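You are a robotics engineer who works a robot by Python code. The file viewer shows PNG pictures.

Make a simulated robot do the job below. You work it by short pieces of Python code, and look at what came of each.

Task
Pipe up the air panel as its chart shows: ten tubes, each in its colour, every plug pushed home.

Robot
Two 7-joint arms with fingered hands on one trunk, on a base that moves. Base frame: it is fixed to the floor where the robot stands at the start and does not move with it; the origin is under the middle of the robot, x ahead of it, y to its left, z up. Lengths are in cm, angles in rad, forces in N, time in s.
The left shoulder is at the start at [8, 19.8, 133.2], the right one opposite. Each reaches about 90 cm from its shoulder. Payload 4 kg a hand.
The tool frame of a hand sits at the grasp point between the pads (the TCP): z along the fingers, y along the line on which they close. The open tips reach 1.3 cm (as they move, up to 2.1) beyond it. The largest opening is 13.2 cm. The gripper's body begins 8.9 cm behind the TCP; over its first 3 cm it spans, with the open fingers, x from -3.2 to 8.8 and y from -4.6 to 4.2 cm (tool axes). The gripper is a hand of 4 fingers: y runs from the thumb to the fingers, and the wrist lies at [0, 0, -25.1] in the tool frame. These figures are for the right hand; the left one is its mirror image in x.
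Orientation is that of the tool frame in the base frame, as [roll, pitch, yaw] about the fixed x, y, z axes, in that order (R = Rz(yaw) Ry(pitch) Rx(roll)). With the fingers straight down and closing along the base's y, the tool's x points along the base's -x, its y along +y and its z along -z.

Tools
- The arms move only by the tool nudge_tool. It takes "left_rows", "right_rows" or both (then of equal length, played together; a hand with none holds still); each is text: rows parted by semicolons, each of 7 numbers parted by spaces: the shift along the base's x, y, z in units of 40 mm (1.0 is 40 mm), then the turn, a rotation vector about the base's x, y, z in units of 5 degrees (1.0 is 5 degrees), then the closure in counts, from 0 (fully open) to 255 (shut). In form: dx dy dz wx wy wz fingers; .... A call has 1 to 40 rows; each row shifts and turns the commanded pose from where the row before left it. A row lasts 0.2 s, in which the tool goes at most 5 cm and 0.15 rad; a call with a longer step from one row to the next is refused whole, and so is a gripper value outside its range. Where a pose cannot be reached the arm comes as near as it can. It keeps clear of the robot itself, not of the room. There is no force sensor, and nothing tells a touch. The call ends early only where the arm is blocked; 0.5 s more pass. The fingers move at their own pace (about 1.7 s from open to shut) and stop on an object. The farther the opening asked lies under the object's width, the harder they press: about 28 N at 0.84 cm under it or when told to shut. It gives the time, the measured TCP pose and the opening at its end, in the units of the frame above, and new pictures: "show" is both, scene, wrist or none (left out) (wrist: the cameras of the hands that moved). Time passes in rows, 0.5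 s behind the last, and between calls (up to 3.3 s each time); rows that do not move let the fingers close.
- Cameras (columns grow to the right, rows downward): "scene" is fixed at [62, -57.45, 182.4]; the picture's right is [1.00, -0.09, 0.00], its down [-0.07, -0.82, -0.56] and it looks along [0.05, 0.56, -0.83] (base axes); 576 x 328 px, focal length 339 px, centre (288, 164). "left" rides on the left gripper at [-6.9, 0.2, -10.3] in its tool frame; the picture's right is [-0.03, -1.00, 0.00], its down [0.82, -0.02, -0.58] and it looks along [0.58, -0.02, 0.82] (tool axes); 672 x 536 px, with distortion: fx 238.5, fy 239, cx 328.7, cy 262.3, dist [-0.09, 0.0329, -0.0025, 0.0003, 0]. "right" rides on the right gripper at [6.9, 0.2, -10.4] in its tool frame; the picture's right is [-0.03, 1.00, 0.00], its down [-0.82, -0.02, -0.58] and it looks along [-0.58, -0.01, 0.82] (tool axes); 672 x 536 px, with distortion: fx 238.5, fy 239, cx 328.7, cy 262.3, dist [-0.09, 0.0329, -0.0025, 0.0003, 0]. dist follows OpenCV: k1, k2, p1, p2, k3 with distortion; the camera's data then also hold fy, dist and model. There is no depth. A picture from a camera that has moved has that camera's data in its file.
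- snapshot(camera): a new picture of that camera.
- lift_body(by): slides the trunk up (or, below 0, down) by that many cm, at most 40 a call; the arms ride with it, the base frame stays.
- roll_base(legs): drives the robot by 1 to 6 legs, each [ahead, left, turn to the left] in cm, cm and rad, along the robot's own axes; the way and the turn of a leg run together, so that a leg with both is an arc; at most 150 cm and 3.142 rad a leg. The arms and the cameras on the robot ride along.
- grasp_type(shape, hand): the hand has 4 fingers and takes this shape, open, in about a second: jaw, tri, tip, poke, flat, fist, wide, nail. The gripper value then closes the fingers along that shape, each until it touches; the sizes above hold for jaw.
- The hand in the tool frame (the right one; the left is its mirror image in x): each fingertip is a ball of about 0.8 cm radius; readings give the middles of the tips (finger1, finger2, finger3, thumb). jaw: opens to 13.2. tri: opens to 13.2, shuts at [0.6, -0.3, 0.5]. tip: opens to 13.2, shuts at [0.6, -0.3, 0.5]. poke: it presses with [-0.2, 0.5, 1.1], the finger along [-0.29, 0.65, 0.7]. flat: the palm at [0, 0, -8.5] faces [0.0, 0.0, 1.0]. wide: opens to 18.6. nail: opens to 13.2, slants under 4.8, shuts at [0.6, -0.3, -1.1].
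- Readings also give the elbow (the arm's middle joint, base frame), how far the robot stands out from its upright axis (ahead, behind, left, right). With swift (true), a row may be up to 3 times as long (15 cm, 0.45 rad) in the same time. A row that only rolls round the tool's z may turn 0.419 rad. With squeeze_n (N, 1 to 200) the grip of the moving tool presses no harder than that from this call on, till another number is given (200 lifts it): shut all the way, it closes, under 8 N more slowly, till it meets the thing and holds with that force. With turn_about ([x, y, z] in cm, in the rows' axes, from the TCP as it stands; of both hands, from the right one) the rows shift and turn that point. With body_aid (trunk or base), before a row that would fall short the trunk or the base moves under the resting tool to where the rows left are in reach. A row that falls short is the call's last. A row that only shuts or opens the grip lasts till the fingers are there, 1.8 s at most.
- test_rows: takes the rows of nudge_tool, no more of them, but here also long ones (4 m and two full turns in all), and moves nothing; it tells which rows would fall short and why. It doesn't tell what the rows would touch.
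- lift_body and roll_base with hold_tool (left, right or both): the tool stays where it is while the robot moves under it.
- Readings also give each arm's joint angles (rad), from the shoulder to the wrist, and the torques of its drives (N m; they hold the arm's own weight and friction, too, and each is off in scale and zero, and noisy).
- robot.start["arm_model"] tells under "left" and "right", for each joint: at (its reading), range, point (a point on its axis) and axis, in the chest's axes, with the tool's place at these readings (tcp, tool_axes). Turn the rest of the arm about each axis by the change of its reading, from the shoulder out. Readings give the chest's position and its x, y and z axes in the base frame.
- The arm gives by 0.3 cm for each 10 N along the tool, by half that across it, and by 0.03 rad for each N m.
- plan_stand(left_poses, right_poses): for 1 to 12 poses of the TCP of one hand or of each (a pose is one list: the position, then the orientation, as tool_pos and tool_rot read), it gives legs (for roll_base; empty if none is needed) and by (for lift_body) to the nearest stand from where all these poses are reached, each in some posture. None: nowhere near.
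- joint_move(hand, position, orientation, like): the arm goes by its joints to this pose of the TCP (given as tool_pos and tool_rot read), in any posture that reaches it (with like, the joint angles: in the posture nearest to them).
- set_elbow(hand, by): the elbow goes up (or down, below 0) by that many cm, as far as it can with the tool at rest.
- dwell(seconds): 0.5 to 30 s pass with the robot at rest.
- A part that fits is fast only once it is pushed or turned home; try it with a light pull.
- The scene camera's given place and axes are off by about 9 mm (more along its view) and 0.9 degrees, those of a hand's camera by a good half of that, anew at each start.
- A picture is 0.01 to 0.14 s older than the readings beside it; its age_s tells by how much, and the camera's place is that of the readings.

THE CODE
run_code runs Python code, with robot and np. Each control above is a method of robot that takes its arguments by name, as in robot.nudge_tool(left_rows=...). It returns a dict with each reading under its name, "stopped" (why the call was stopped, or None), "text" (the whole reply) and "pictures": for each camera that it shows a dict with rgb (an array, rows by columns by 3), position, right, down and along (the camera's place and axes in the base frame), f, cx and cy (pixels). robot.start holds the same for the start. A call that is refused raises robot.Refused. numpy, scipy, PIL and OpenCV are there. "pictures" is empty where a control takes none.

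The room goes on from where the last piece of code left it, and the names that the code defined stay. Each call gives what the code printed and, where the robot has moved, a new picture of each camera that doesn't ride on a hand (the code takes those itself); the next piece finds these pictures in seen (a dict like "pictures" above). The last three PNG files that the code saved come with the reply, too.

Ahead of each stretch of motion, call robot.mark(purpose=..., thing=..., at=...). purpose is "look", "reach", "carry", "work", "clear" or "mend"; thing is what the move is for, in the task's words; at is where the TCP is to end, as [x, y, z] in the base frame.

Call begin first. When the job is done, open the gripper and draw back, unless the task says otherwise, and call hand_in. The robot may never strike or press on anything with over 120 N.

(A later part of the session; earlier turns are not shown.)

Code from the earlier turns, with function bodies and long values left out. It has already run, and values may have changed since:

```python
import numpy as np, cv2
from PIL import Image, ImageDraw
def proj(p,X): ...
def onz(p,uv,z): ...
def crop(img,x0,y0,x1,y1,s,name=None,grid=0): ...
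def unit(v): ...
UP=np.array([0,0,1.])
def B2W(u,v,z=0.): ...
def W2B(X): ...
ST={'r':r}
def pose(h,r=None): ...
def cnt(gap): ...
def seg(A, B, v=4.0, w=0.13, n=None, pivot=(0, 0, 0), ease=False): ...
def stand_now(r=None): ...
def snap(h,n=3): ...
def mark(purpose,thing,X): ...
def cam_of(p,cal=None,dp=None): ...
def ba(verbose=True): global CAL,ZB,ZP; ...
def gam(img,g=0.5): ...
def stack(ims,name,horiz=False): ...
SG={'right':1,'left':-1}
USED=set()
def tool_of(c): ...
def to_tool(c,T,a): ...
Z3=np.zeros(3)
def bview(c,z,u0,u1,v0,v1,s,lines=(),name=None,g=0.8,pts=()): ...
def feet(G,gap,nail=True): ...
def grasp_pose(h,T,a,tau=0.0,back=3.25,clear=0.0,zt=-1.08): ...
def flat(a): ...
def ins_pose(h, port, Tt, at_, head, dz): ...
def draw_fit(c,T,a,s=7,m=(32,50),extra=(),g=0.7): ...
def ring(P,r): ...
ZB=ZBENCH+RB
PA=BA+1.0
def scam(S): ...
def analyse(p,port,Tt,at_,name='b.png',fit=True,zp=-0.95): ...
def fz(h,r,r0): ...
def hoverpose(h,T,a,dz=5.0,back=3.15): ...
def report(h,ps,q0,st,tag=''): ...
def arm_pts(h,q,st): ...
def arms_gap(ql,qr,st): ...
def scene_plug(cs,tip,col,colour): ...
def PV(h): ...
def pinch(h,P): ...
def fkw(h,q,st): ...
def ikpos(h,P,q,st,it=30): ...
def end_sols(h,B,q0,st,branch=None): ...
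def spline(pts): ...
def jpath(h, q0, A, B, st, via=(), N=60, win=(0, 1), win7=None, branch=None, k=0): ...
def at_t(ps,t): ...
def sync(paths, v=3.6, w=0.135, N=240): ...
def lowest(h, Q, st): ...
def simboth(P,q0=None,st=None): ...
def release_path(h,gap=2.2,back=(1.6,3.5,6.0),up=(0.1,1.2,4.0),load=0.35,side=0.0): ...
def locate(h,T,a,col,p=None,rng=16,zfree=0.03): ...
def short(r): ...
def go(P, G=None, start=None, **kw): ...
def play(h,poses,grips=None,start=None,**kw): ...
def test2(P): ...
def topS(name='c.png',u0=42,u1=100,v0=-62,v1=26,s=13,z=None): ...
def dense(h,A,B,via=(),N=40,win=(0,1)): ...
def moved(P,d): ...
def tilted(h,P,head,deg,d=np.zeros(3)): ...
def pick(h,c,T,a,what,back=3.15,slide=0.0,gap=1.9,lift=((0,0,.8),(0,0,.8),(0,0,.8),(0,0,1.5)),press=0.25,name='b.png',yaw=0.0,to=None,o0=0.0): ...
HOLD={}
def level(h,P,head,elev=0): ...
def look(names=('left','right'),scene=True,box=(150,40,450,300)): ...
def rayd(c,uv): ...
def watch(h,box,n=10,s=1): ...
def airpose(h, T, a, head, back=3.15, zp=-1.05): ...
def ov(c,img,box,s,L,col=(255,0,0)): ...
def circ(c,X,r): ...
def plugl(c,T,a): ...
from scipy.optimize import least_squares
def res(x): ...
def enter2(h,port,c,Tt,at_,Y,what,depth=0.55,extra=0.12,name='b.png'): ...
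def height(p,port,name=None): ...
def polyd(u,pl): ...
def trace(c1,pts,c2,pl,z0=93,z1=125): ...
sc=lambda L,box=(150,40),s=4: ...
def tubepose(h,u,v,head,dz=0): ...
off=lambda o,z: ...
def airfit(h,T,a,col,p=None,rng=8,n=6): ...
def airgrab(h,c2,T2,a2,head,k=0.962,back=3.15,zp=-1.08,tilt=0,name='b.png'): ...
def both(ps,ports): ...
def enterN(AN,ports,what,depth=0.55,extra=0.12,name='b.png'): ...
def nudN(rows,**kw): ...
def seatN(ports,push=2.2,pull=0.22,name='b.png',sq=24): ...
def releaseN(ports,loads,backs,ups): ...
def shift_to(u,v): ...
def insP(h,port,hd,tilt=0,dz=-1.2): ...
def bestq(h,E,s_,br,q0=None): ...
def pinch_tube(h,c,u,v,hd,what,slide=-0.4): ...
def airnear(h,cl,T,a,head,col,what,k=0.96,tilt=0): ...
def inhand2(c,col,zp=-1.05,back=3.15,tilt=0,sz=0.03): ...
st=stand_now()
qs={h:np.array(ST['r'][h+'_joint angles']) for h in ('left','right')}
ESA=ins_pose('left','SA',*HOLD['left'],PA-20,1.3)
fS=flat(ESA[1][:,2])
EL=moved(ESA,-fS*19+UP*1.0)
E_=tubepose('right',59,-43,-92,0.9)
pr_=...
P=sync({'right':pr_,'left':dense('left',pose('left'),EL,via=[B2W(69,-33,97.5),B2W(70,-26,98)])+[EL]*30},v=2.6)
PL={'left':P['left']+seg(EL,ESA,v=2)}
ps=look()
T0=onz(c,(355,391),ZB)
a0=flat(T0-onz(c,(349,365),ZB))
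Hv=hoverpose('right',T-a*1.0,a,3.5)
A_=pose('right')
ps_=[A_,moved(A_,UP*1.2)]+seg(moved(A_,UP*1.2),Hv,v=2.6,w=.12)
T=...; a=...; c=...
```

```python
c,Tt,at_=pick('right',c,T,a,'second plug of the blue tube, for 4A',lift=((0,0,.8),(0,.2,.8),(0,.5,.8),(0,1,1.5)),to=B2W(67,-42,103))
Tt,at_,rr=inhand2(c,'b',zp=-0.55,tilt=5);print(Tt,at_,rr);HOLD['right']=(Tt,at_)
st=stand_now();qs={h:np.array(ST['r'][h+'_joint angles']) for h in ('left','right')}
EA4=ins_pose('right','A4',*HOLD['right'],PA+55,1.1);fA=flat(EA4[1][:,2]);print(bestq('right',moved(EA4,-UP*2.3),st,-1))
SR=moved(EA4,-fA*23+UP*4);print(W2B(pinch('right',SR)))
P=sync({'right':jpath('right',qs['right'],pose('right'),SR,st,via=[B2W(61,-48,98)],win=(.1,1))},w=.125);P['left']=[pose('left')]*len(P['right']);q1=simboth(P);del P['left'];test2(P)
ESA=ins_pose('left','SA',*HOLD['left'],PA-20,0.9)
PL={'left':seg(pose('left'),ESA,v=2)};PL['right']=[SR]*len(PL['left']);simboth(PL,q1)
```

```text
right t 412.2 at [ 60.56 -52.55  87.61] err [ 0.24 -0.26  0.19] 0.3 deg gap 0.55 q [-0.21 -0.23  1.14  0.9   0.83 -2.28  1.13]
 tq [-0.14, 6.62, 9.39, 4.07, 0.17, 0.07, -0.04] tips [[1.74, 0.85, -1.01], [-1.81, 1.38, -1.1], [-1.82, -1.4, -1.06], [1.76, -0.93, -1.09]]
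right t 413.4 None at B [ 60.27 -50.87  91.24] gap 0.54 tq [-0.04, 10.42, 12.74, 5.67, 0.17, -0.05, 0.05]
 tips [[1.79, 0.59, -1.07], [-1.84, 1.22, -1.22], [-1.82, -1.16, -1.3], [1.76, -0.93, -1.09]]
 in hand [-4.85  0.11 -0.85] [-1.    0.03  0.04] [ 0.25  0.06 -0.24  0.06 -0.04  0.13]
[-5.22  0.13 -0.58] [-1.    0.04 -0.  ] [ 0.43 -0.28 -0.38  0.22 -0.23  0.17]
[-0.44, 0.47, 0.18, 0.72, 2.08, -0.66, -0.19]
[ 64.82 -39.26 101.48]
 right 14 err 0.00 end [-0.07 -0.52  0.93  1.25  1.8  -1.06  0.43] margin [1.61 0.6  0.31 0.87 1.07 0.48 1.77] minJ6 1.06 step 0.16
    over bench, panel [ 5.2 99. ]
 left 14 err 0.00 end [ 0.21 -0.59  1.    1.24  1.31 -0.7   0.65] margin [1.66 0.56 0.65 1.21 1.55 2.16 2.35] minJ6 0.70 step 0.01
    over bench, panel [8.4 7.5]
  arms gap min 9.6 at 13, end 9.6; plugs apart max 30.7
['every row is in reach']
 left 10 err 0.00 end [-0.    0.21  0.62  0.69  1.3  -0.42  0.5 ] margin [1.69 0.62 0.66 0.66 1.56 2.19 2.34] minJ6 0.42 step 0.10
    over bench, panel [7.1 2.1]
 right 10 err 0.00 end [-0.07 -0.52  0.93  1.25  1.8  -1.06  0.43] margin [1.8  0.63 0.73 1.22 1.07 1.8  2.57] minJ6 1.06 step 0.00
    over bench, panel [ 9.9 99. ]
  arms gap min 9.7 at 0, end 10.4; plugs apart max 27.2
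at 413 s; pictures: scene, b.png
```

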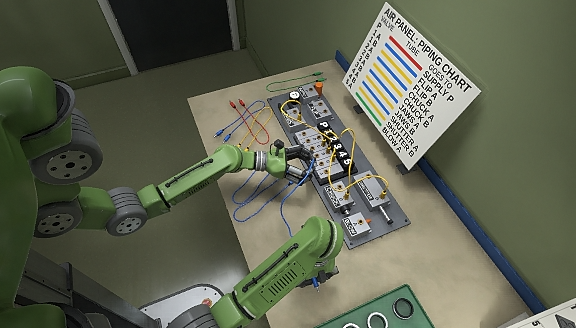

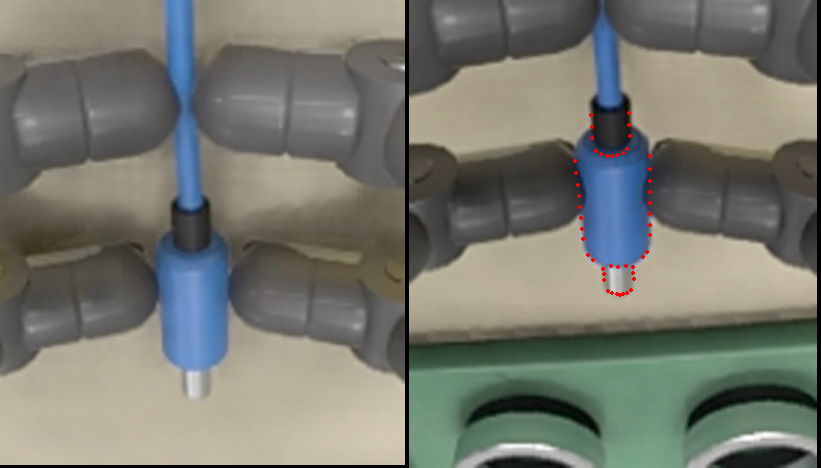

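```python
Tt,at_,rr=inhand2(c,'b',zp=-0.92,tilt=2);HOLD['right']=(Tt,at_);print(Tt,at_)
EA4=ins_pose('right','A4',*HOLD['right'],PA+55,1.1);fA=flat(EA4[1][:,2]);SR=moved(EA4,-fA*22+UP*4)
MID=moved(ESA,-fS*10.5);L0=pose('left')
P=sync({'right':jpath('right',qs['right'],pose('right'),SR,st,via=[B2W(61,-48,98)],win=(.1,1))},w=.125)
n=len(P['right']);pl_=dense('left',L0,MID,via=[pinch('left',MID)-fS*5.5+UP*.3],N=6)[1:];P['left']=[L0]*(n-4)+pl_;P['right']+=[SR]*2
simboth(P)
if test2(P):
    mark('carry','blue tube to SHUTTER A',ESA[0]);go(P);ps=look()
```

```text
[-4.89  0.12 -0.81] [-1.    0.03  0.04]
 right 16 err 0.00 end [-0.1  -0.49  0.92  1.25  1.71 -1.03  0.47] margin [1.61 0.61 0.31 0.87 1.15 0.48 1.77] minJ6 1.03 step 0.17
    over bench, panel [ 5.3 99. ]
 left 16 err 0.00 end [ 0.09 -0.27  0.91  0.97  1.25 -0.55  0.63] margin [1.66 0.56 0.65 0.94 1.55 2.16 2.35] minJ6 0.55 step 0.06
    over bench, panel [7.1 2.1]
  arms gap min 9.1 at 13, end 9.7; plugs apart max 30.6
['every row is in reach']
right t 417.2 at [ 66.32 -37.29 102.94] err [ 0.11 -0.02  0.02] 0.3 deg gap 0.5 q [-0.1  -0.51  0.95  1.22  1.72 -1.03  0.47]
left t 417.2 at [ 81.31 -26.73  98.73] err [ 0.09 -0.13  0.4 ] 0.3 deg gap 0.23 q [ 0.09 -0.27  0.91  0.98  1.24 -0.56  0.65]
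at 419 s; pictures: scene, b.png, a.png
```

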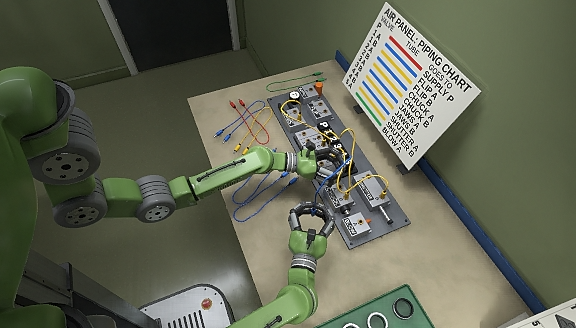

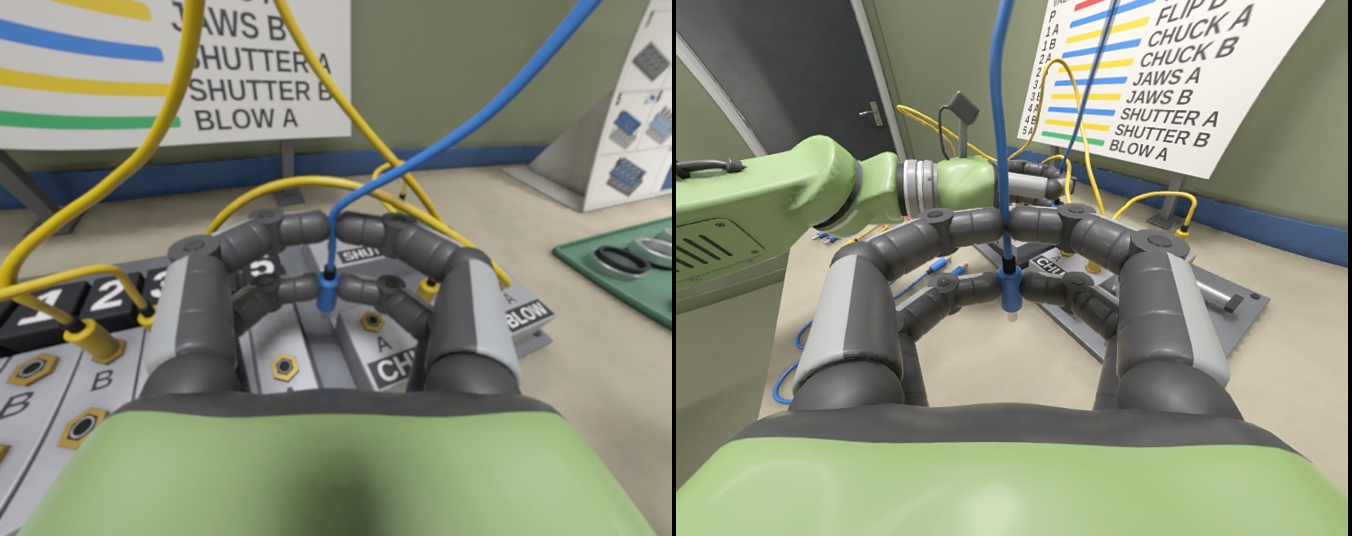

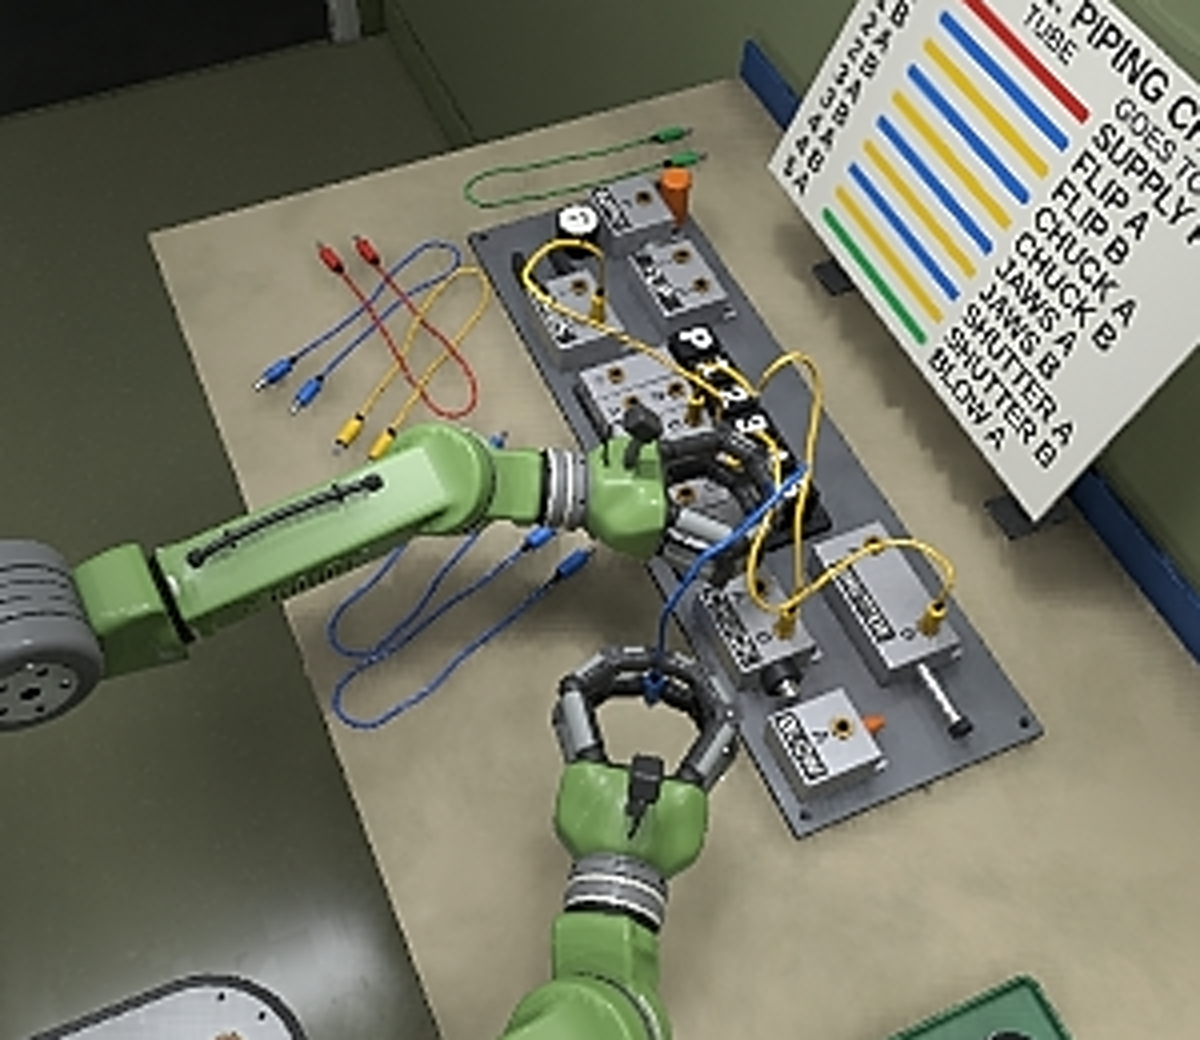

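```python
c=cam_of(ps['left']);Tt,at_,rr=inhand2(c,'b',tilt=9);print(Tt,at_);HOLD['left']=(Tt,at_)
ESA=ins_pose('left','SA',*HOLD['left'],PA-20,0.9)
ps_=seg(pose('left'),ESA,v=1.6)
if test2({'left':ps_}):
    play('left',ps_);ps=look();an=analyse(ps['left'],'SA',*HOLD['left'],name='c.png')
```

```text
[ 4.57  0.14 -0.5 ] [0.98 0.05 0.19]
['every row is in reach']
left t 424.4 at [ 91.1  -30.07  98.  ] err [-0.05  0.01 -0.26] 0.3 deg gap 0.23 q [-0.    0.2   0.63  0.7   1.26 -0.42  0.53]
tip in tool [ 4.56  0.16 -0.49] axis [0.98 0.06 0.19] res [ 0.04  0.79  0.23 -0.06  0.24 -0.  ]
 port seen [ 0.14 -0.02] 0.85 others [] | tip-port fwd -0.25 left -0.11 up 0.62 | lean fwd 0.3 left 0.4
at 426 s; pictures: scene, b.png, a.png, c.png
```

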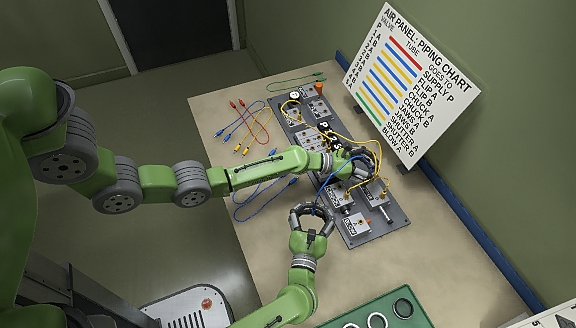

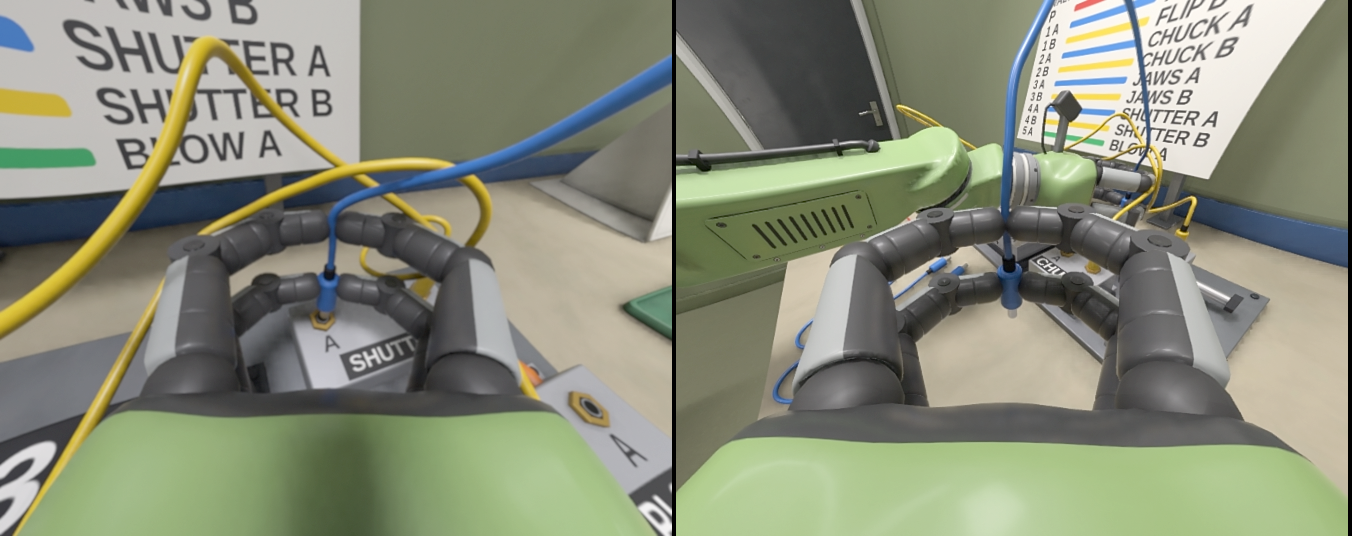

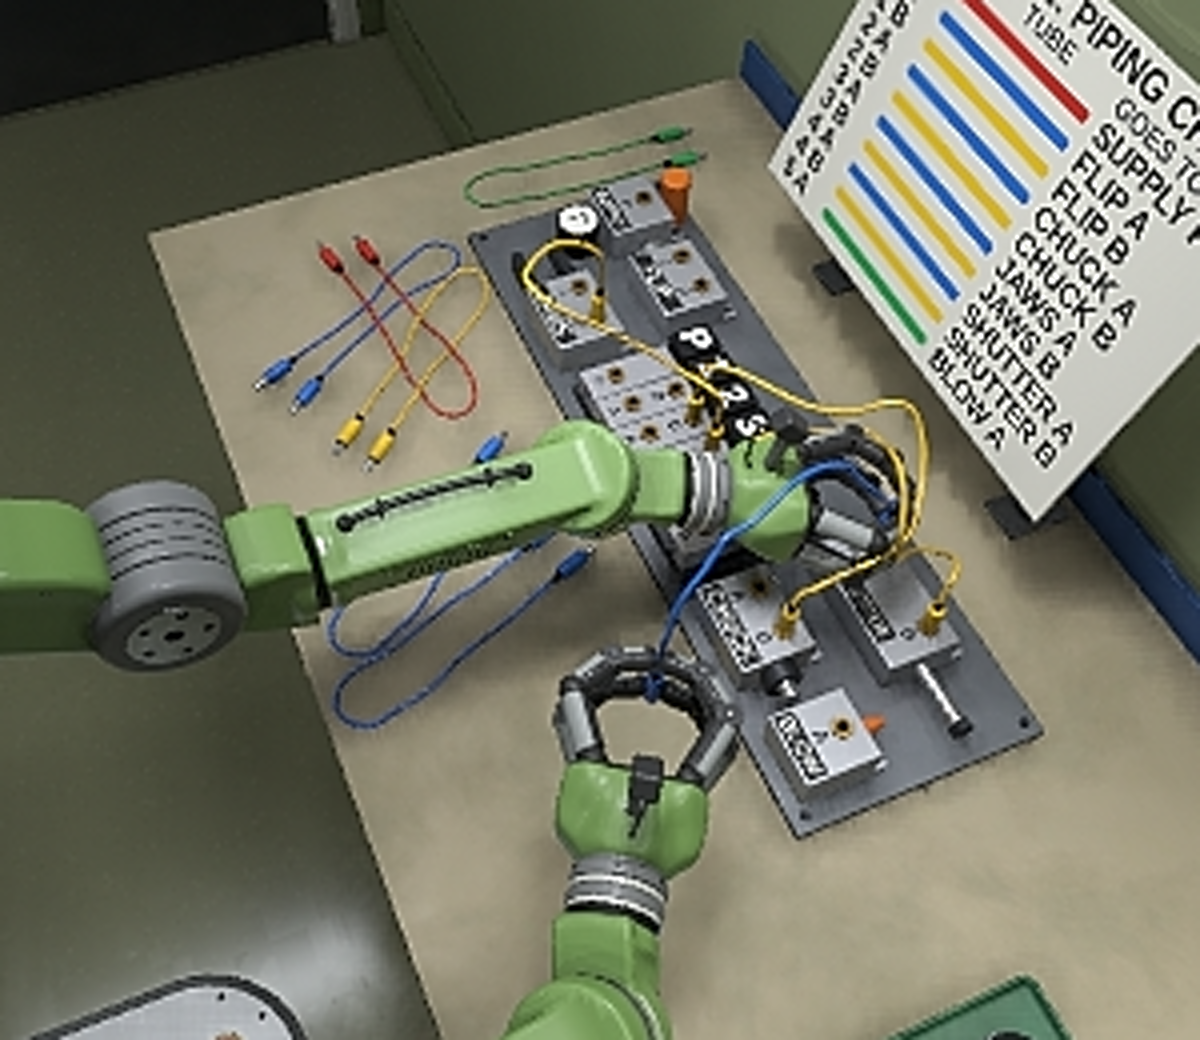

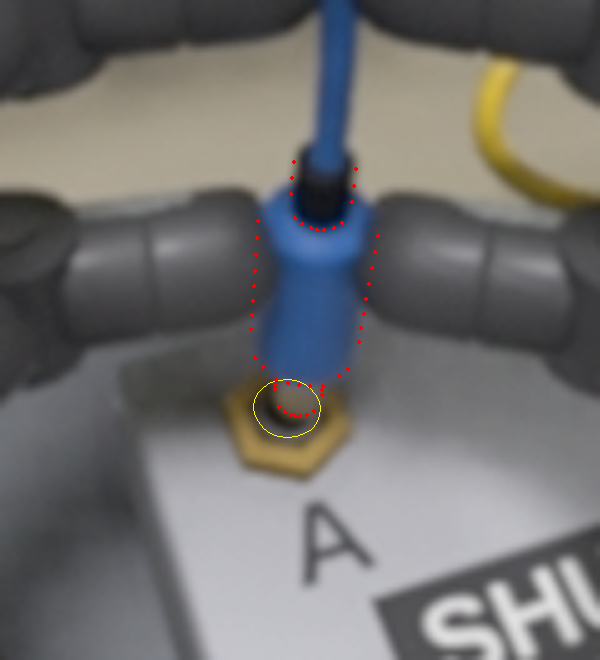

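```python
pe=enterN({'left':an},{'left':'SA'},'blue plug into SHUTTER A')
```

```text
left t 427.6 at [ 91.43 -29.96  97.75] err [0.18 0.16 0.94] 0.3 deg gap 0.25 q [ 0.    0.25  0.56  0.7   1.31 -0.42  0.47]
left force [  1.45   0.04 -11.68]  tip-port [0.16 0.2  0.37]
at 428 s; pictures: scene, b.png
```

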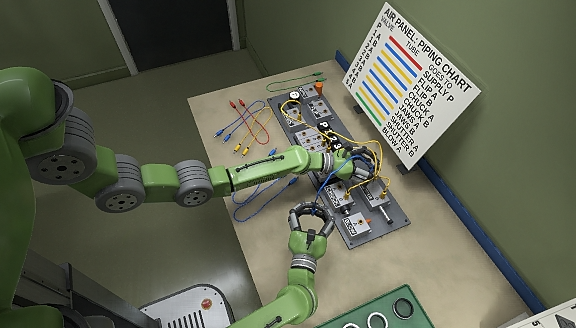

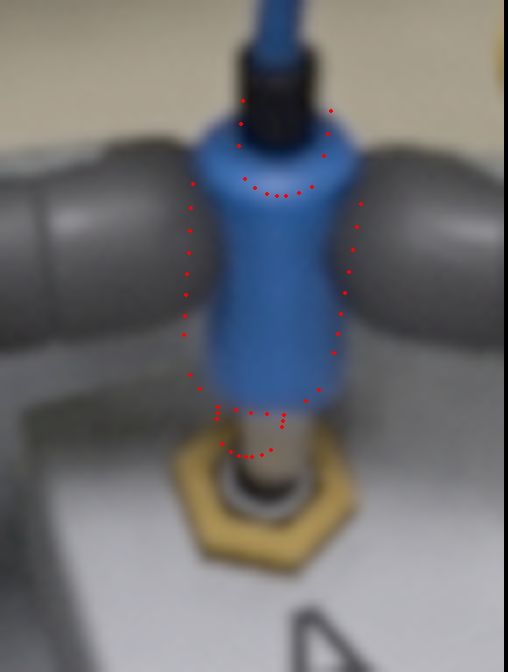

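```python
p=snap('left',6);crop(gam(p['rgb'],.7),305,245,352,335,10,grid=5).save('b.png');print(ST['r']['left_fingertips'])
```

```text
[[-1.89, 0.74, -0.99], [1.81, 1.09, -1.14], [1.79, -1.16, -1.12], [-1.89, -0.88, -1.01]]
at 428 s; pictures: b.png
```

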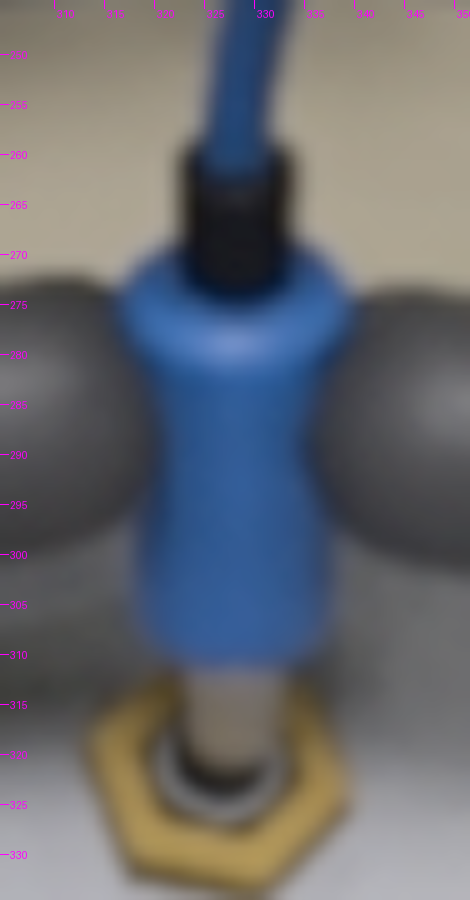

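```python
def rimpose(p,hole,stem,collar,body_row,name='b.png'):
    c=cam_of(p);X,R=tool_of(c);f_=flat(R[:,2]);l_=np.cross(UP,f_);s_=SG[p['hand']]
    Yh=onz(c,hole,ZP);T=onz(c,stem,ZP)+f_*0.28
    def res(x):
        a=unit(-UP+f_*x[0]+l_*x[1]);n=unit(np.cross(l_,a));n=n if n@f_<0 else -n
        return np.r_[proj(c,T-3.8*a+n*0.33)-collar,proj(c,T-1.2*a+n*0.6)[1]-body_row]
    s=least_squares(res,[0,0]);a=unit(-UP+f_*s.x[0]+l_*s.x[1]);Tt,at_=to_tool(c,T,a)
    print('lean',np.degrees(s.x),s.fun,Tt,at_,'z at pinch %.2f'%(Tt[2]-at_[2]*(Tt[0]+s_*1.8)/at_[0]),'tip-hole fwd %.2f left %.2f'%((T-Yh)@f_,(T-Yh)@l_))
    draw_fit(c,T,a,s=8,m=(35,50),extra=[ring(Yh,.45)]).save(name);return c,Tt,at_,Yh
an=rimpose(p,(326.8,320.6),(328.0,321.9),(328.3,274.9),311.4)
```

```text
lean [-11.5   -3.88] [ 0.   -0.18  0.39] [ 4.95 -0.11 -0.46] [ 1.   -0.02 -0.02] z at pinch -0.40 tip-hole fwd 0.19 left -0.08
at 428 s; pictures: b.png
```

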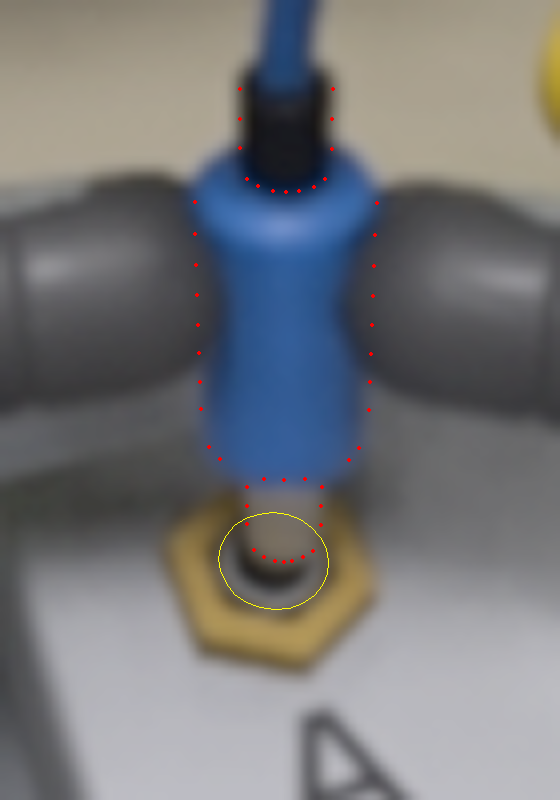

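```python
d=B2W(-0.74,0.22)
mark('mend','blue plug into SHUTTER A',pose('left')[0]+d-UP*.5)
r=nudN({'left':[(UP*0.55,Z3,255),(d*.35,Z3,255),(d*.35,Z3,255),(d*.3,Z3,255),(-UP*.2,Z3,255),(-UP*.2,Z3,255)]});ST['zc']['left']+=0.15
print(fz('left',r,ST['r0']),W2B(r['left_tool_pos']),ST['zc'])
p=snap('left',6);crop(gam(p['rgb'],.7),305,245,352,335,8,grid=5).save('b.png')
```

```text
[-1.64  0.93 -8.42] [ 90.68 -29.74  97.77] {'left': np.float64(96.95553781338187)}
at 430 s; pictures: scene, b.png
```

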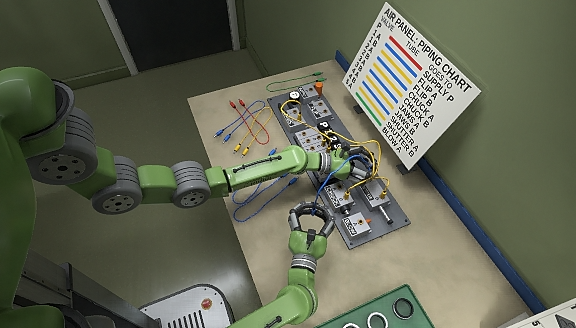

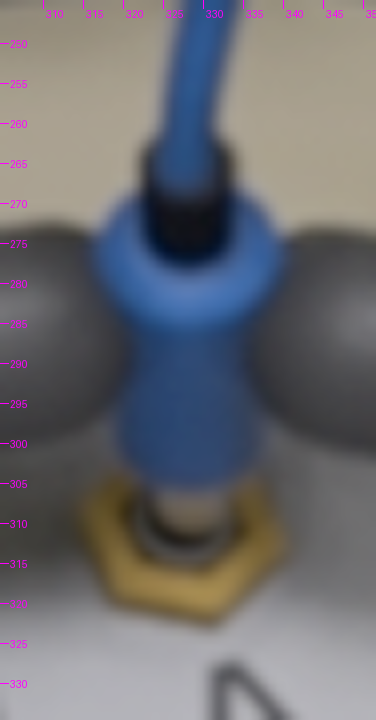

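```python
an=rimpose(p,(327.4,309.2),(328.0,311.2),(328.1,278.0),306.0)
```

```text
lean [ 4.   -3.82] [ 0.   -0.16  0.43] [ 4.77 -0.1   0.33] [ 0.97 -0.02  0.25] z at pinch -0.45 tip-hole fwd 0.12 left -0.04
at 430 s; pictures: b.png
```

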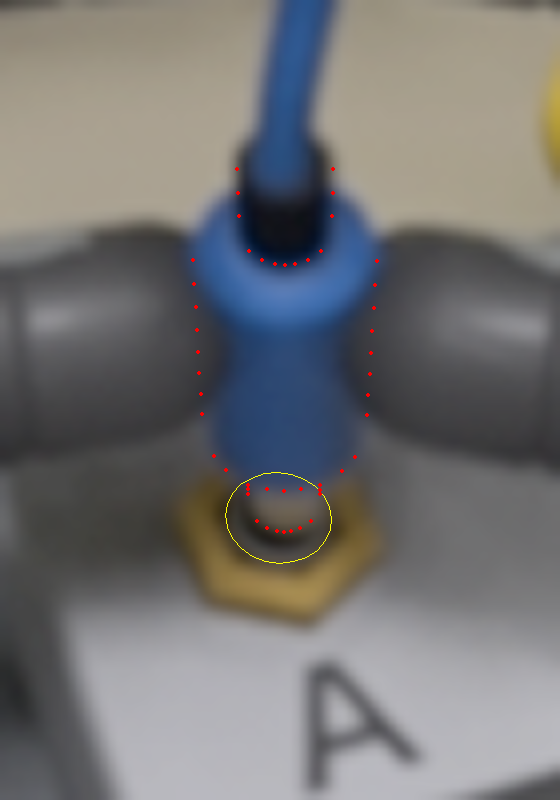

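```python
f_=flat(pose('left')[1][:,2]);l_=np.cross(UP,f_)
r=nudN({'left':[(UP*0.5,Z3,255),(UP*0.4,Z3,255),(UP*0.15-f_*.1,Z3,255)]});ST['zc']['left']+=1.05
print(fz('left',r,ST['r0']),W2B(r['left_tool_pos']),ST['zc'])
p=snap('left',6);crop(gam(p['rgb'],.7),305,255,352,335,9,grid=5).save('b.png')
```

```text
[-1.81  0.29 -0.6 ] [ 90.44 -29.73  98.1 ] {'left': np.float64(98.00553781338186)}
at 431 s; pictures: scene, b.png
```

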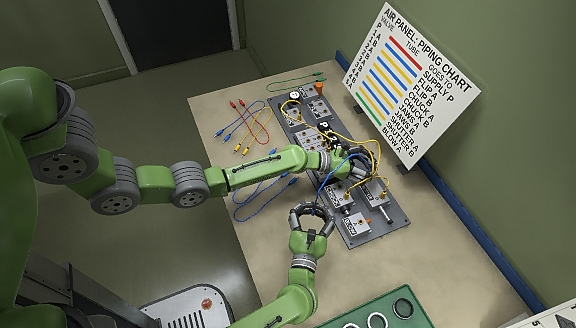

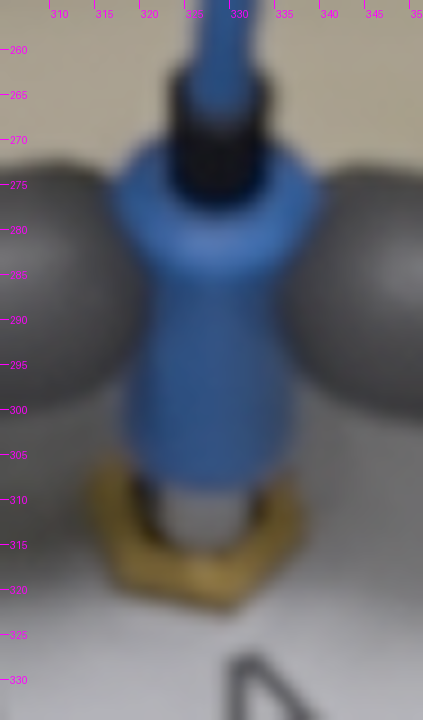

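```python
def handpose(p,zp,collar,body_row,stem,hole=None,name='b.png'):
    c=cam_of(p);X,R=tool_of(c);s_=SG[p['hand']]
    def mk(x):
        a=unit([-s_,x[0],x[1]]);return np.array([-s_*1.8,x[2],zp])+a*x[3],a
    def res(x):
        Tt,a=mk(x);T=X+R@Tt;aw=R@a;n=np.array(c['position'])-T;n=unit(n-aw*(n@aw))
        return np.r_[proj(c,T-3.8*aw+n*0.33)-collar,proj(c,T-1.2*aw+n*0.6)[1]-body_row,proj(c,T+n*.28)-stem]
    s=least_squares(res,[0,.1,0,3.1]);Tt,at_=mk(s.x);T=X+R@Tt;aw=R@at_;f_=flat(R[:,2]);l_=np.cross(UP,f_);Yh=onz(c,hole,ZP);d=T-Yh
    print(Tt,at_,s.fun,'back %.2f | tip-hole fwd %.2f left %.2f up %.2f | lean fwd %.1f left %.1f'%(s.x[3],d@f_,d@l_,d[2],np.degrees(aw@f_),np.degrees(aw@l_)))
    draw_fit(c,T,aw,s=8,m=(35,50),extra=[ring(Yh,.45)]).save(name);return c,Tt,at_,Yh
an=handpose(p,-0.45,(328.6,277.8),308.9,(327.2,315.6),(326.3,309.6))
```

```text
[ 4.92 -0.06  0.07] [0.99 0.   0.17] [ 0.   -0.07  0.21 -0.   -0.14] back 3.16 | tip-hole fwd -0.31 left -0.06 up 0.20 | lean fwd -1.5 left -2.6
at 431 s; pictures: b.png
```

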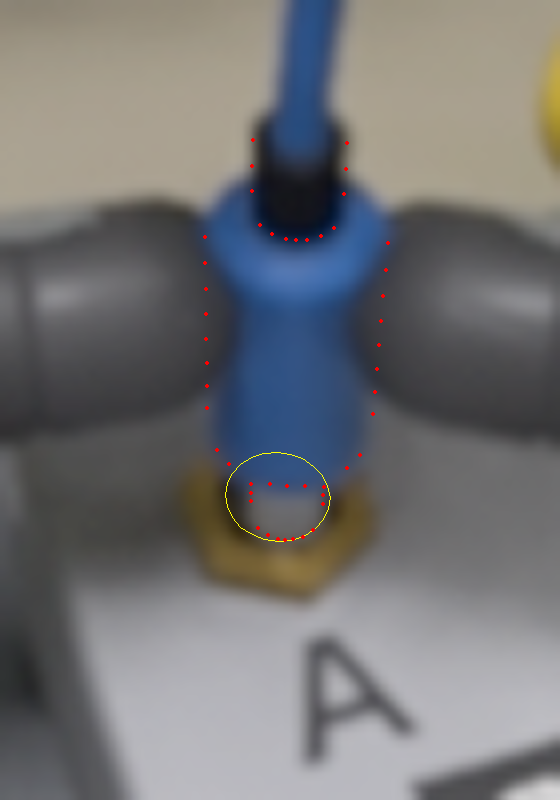

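```python
HOLD['left']=an[1:3]
mark('work','blue plug into SHUTTER A',pose('left')[0]+f_*.3-UP*1.4)
r=nudN({'left':[(f_*.2+l_*.06-UP*.04,Z3,255),(f_*.11-UP*.08,Z3,255),(-UP*.2,Z3,255),(-UP*.2,Z3,255),(-UP*.2,Z3,255)]});ST['zc']['left']-=0.72
print(fz('left',r,ST['r0']),W2B(r['left_tool_pos']),ST['zc'])
p=snap('left',6);crop(gam(p['rgb'],.7),305,255,352,335,9,grid=5).save('b.png')
```

```text
[-2.44  1.01 -3.66] [ 90.88 -29.72  97.52] {'left': np.float64(97.28553781338186)}
at 432 s; pictures: scene, b.png
```

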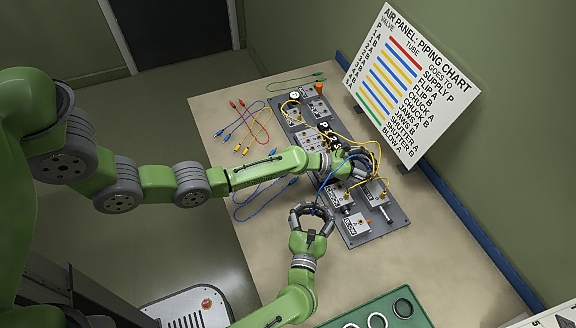

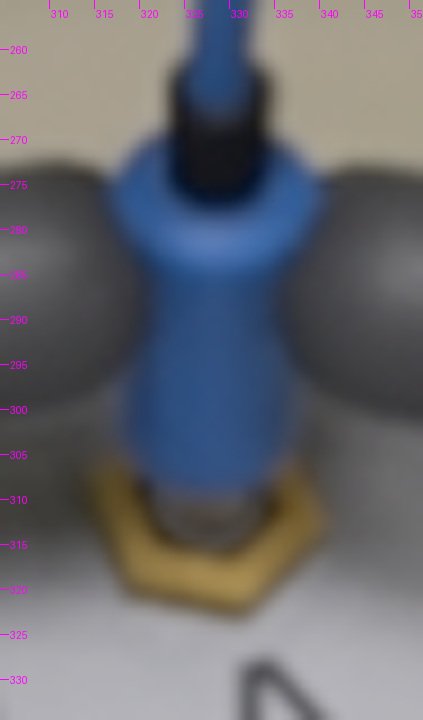

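```python
pz=seatN({'left':'SA'},push=2.3,pull=0.28);print(ST['r']['left_fingertips'],W2B(ST['r']['left_tool_pos']))
```

```text
left push force [  0.29   0.64 -21.62] went 0.76 give 1.54
left pull force [-4.09  2.63  3.82] rose -0.06
[[-1.81, 0.34, -1.22], [1.75, 0.95, -1.18], [1.79, -1.16, -1.12], [-1.87, -0.56, -1.19]] [ 90.99 -29.74  96.52]
at 435 s; pictures: scene, b.png
```

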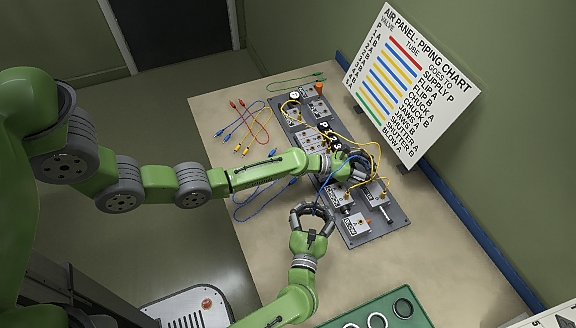

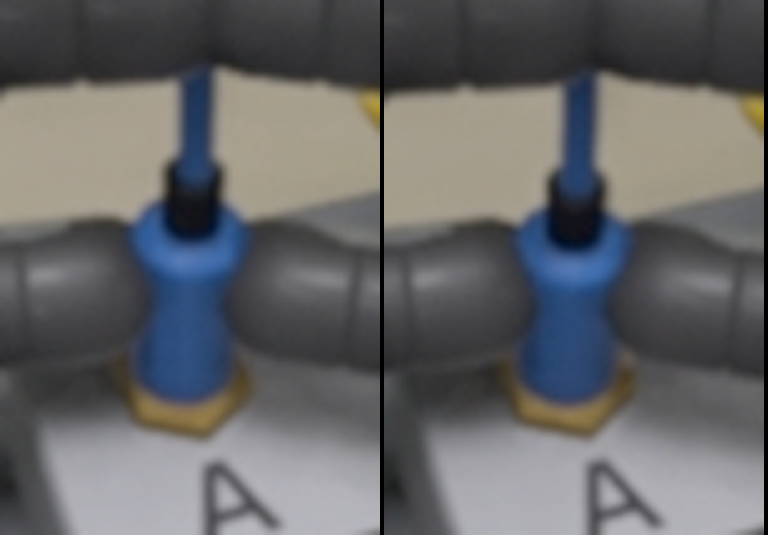

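```python
USED.add('SA')
S_,ps_,gs=release_path('left',gap=2.0,load=0.28,back=(1.6,3.6,6,8.5,11,13.5,16,18.5),up=(.2,1.2,2.4,3,3.2,3.2,3.2,3.2))
EL=level('left',B2W(70,-8,101),-15,8)
ps2=sync({'left':dense('left',ps_[-1],EL,via=[B2W(69.5,-18,99)])},v=3)['left']
simboth({'left':ps_+ps2})
if test2({'left':ps_+ps2}):
    mark('clear','blue plug in SHUTTER A',EL[0])
    play('left',ps_,gs,start=S_,squeeze_n=5);ps=look()
```

```text
left 16 err 0.00 end [ 0.62 -0.48  1.    1.2   1.57 -1.09  0.59] margin [1.25 0.5  0.62 0.68 1.29 1.77 2.27] minJ6 0.42 step 0.13
    over bench, panel [5.5 0.5]
  arms gap min 8.4 at 9, end 22.7
['every row is in reach']
left t 439.7 at [ 73.37 -23.86  99.93] err [-0.15 -0.21  0.21] 0.2 deg gap 1.99 q [ 0.2  -0.59  1.02  1.25  1.25 -0.71  0.71]
at 442 s; pictures: scene, b.png, a.png
```

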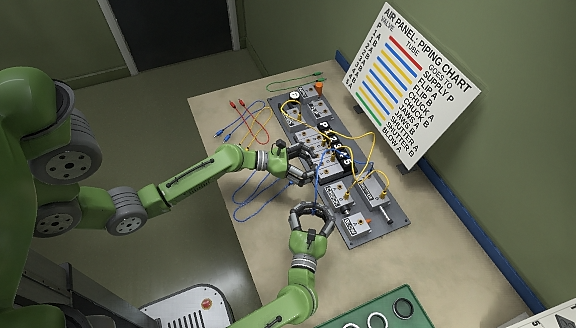

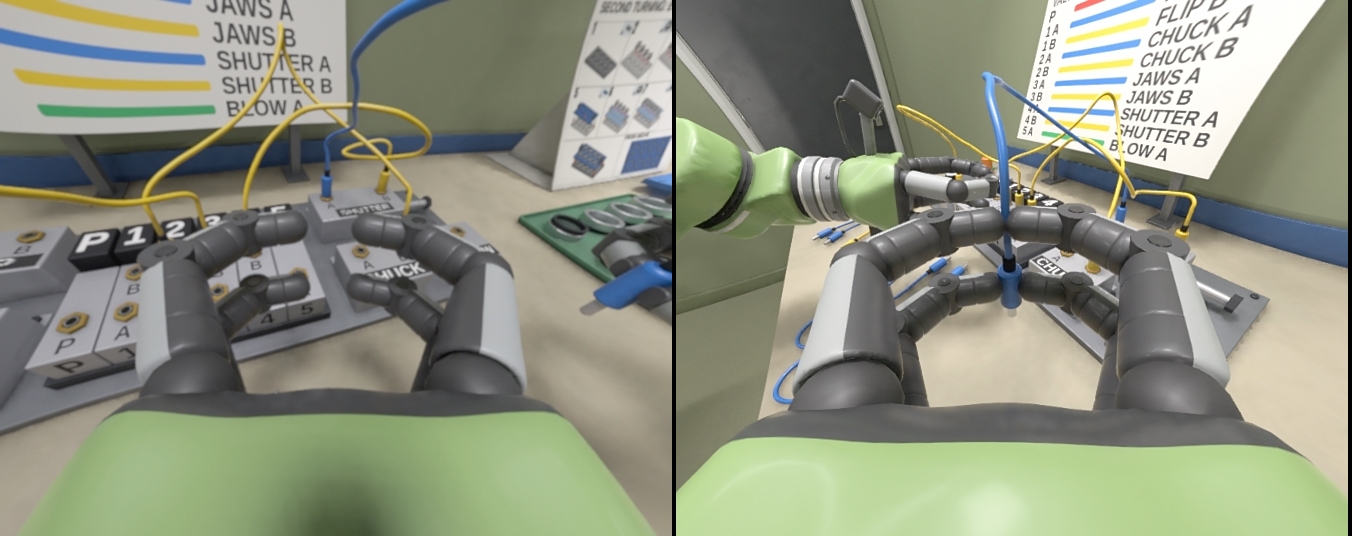

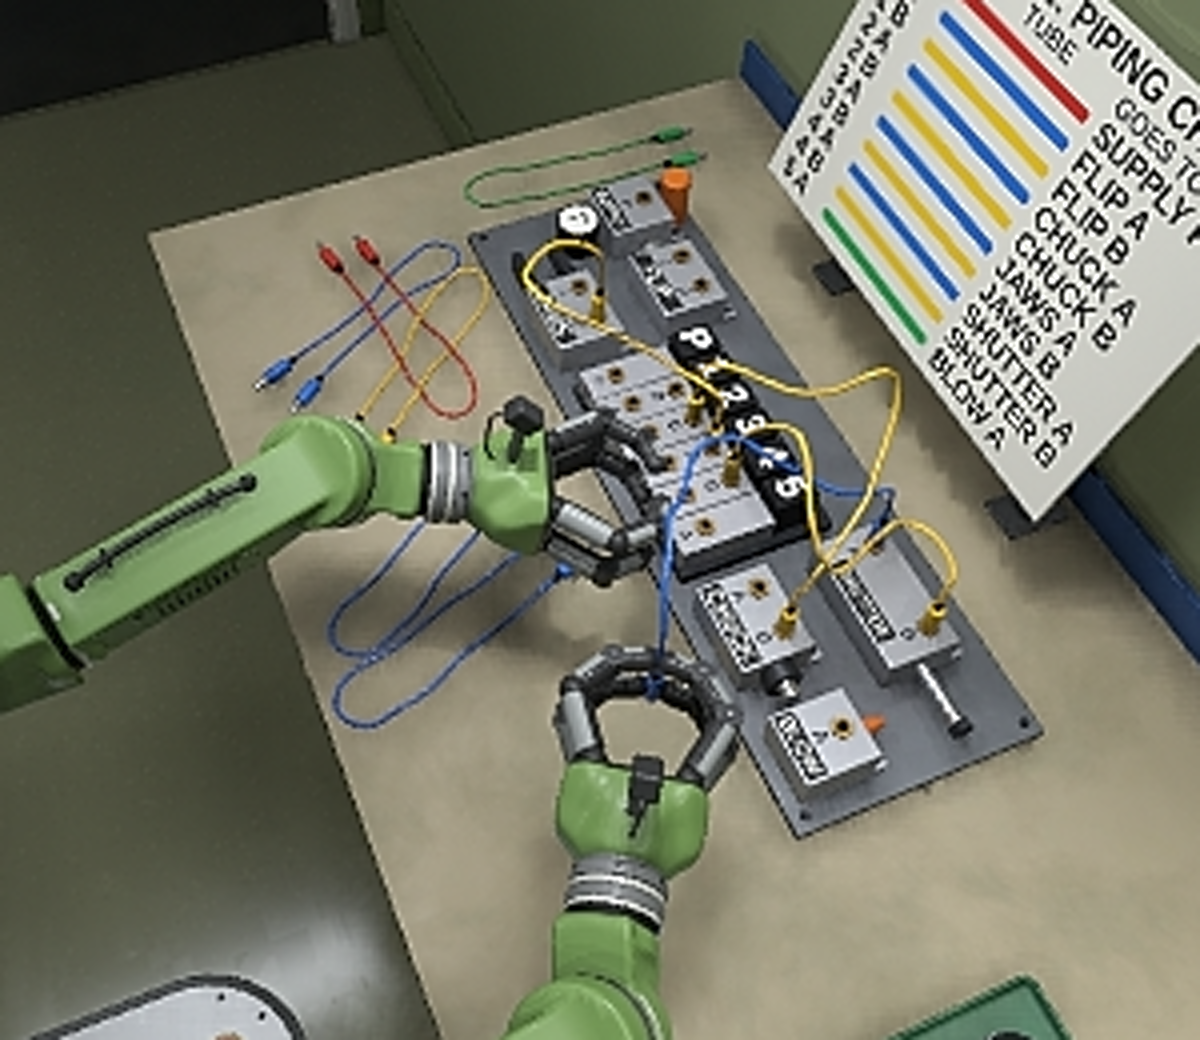

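```python
c=cam_of(ps['right']);Tt,at_,rr=inhand2(c,'b',zp=-0.9,tilt=2);print(Tt,at_,rr);HOLD['right']=(Tt,at_)
EA4=ins_pose('right','A4',*HOLD['right'],PA+52,1.0);fA=flat(EA4[1][:,2])
pl_=dense('left',pose('left'),EL,via=[B2W(69.5,-18,99)],N=20)
P=sync({'left':pl_+[EL]*14,'right':dense('right',pose('right'),EA4,via=[pinch('right',EA4)-fA*12+UP*2.5,pinch('right',EA4)-fA*4+UP*.8])},v=2.6)
P['right'].insert(-1,(0.35*P['right'][-2][0]+0.65*EA4[0],EA4[1]));P['left'].append(EL)
simboth(P)
if test2(P):
    mark('carry','blue tube to 4A',EA4[0]);go(P);ps=look();an=analyse(ps['right'],'A4',*HOLD['right'],name='c.png')
```

```text
<string>:22: RuntimeWarning: invalid value encountered in sqrt
[-4.54  0.1  -0.64] [-1.    0.03  0.09] [ 0.3   0.47 -0.09 -0.03  0.12  0.  ]
 left 11 err 0.02 end [ 0.62 -0.45  0.97  1.21  1.57 -1.09  0.6 ] margin [1.25 0.52 0.65 1.18 1.29 1.77 2.33] minJ6 0.78 step 0.08
    over bench, panel [ 9. 99.]
 right 11 err 0.00 end [-0.47  0.32  0.47  0.66  1.72 -0.52  0.09] margin [1.4  0.7  0.72 0.63 1.14 1.9  2.56] minJ6 0.52 step 0.12
    over bench, panel [6.3 1.4]
  arms gap min 7.1 at 10, end 7.1; plugs apart max 18.9
['every row is in reach']
left t 447.7 at [ 71.33  -8.21 102.67] err [0.13 0.12 0.03] 0.4 deg gap 1.99 q [ 0.62 -0.45  0.96  1.23  1.56 -1.09  0.62]
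right t 447.7 at [ 78.19 -18.85  98.39] err [-0.38  0.13 -0.03] 0.2 deg gap 0.5 q [-0.47  0.29  0.49  0.7   1.69 -0.52  0.12]
tip in tool [-4.52  0.06 -0.6 ] axis [-0.99  0.01  0.11] res [ 0.1   0.49 -0.05 -0.07  0.05  0.01]
 port seen [-0.09  0.12] 0.98 others [array([-0.08,  0.13])] | tip-port fwd -0.12 left 0.34 up 1.07 | lean fwd 0.9 left 0.6
at 448 s; pictures: scene, b.png, a.png, c.png
```

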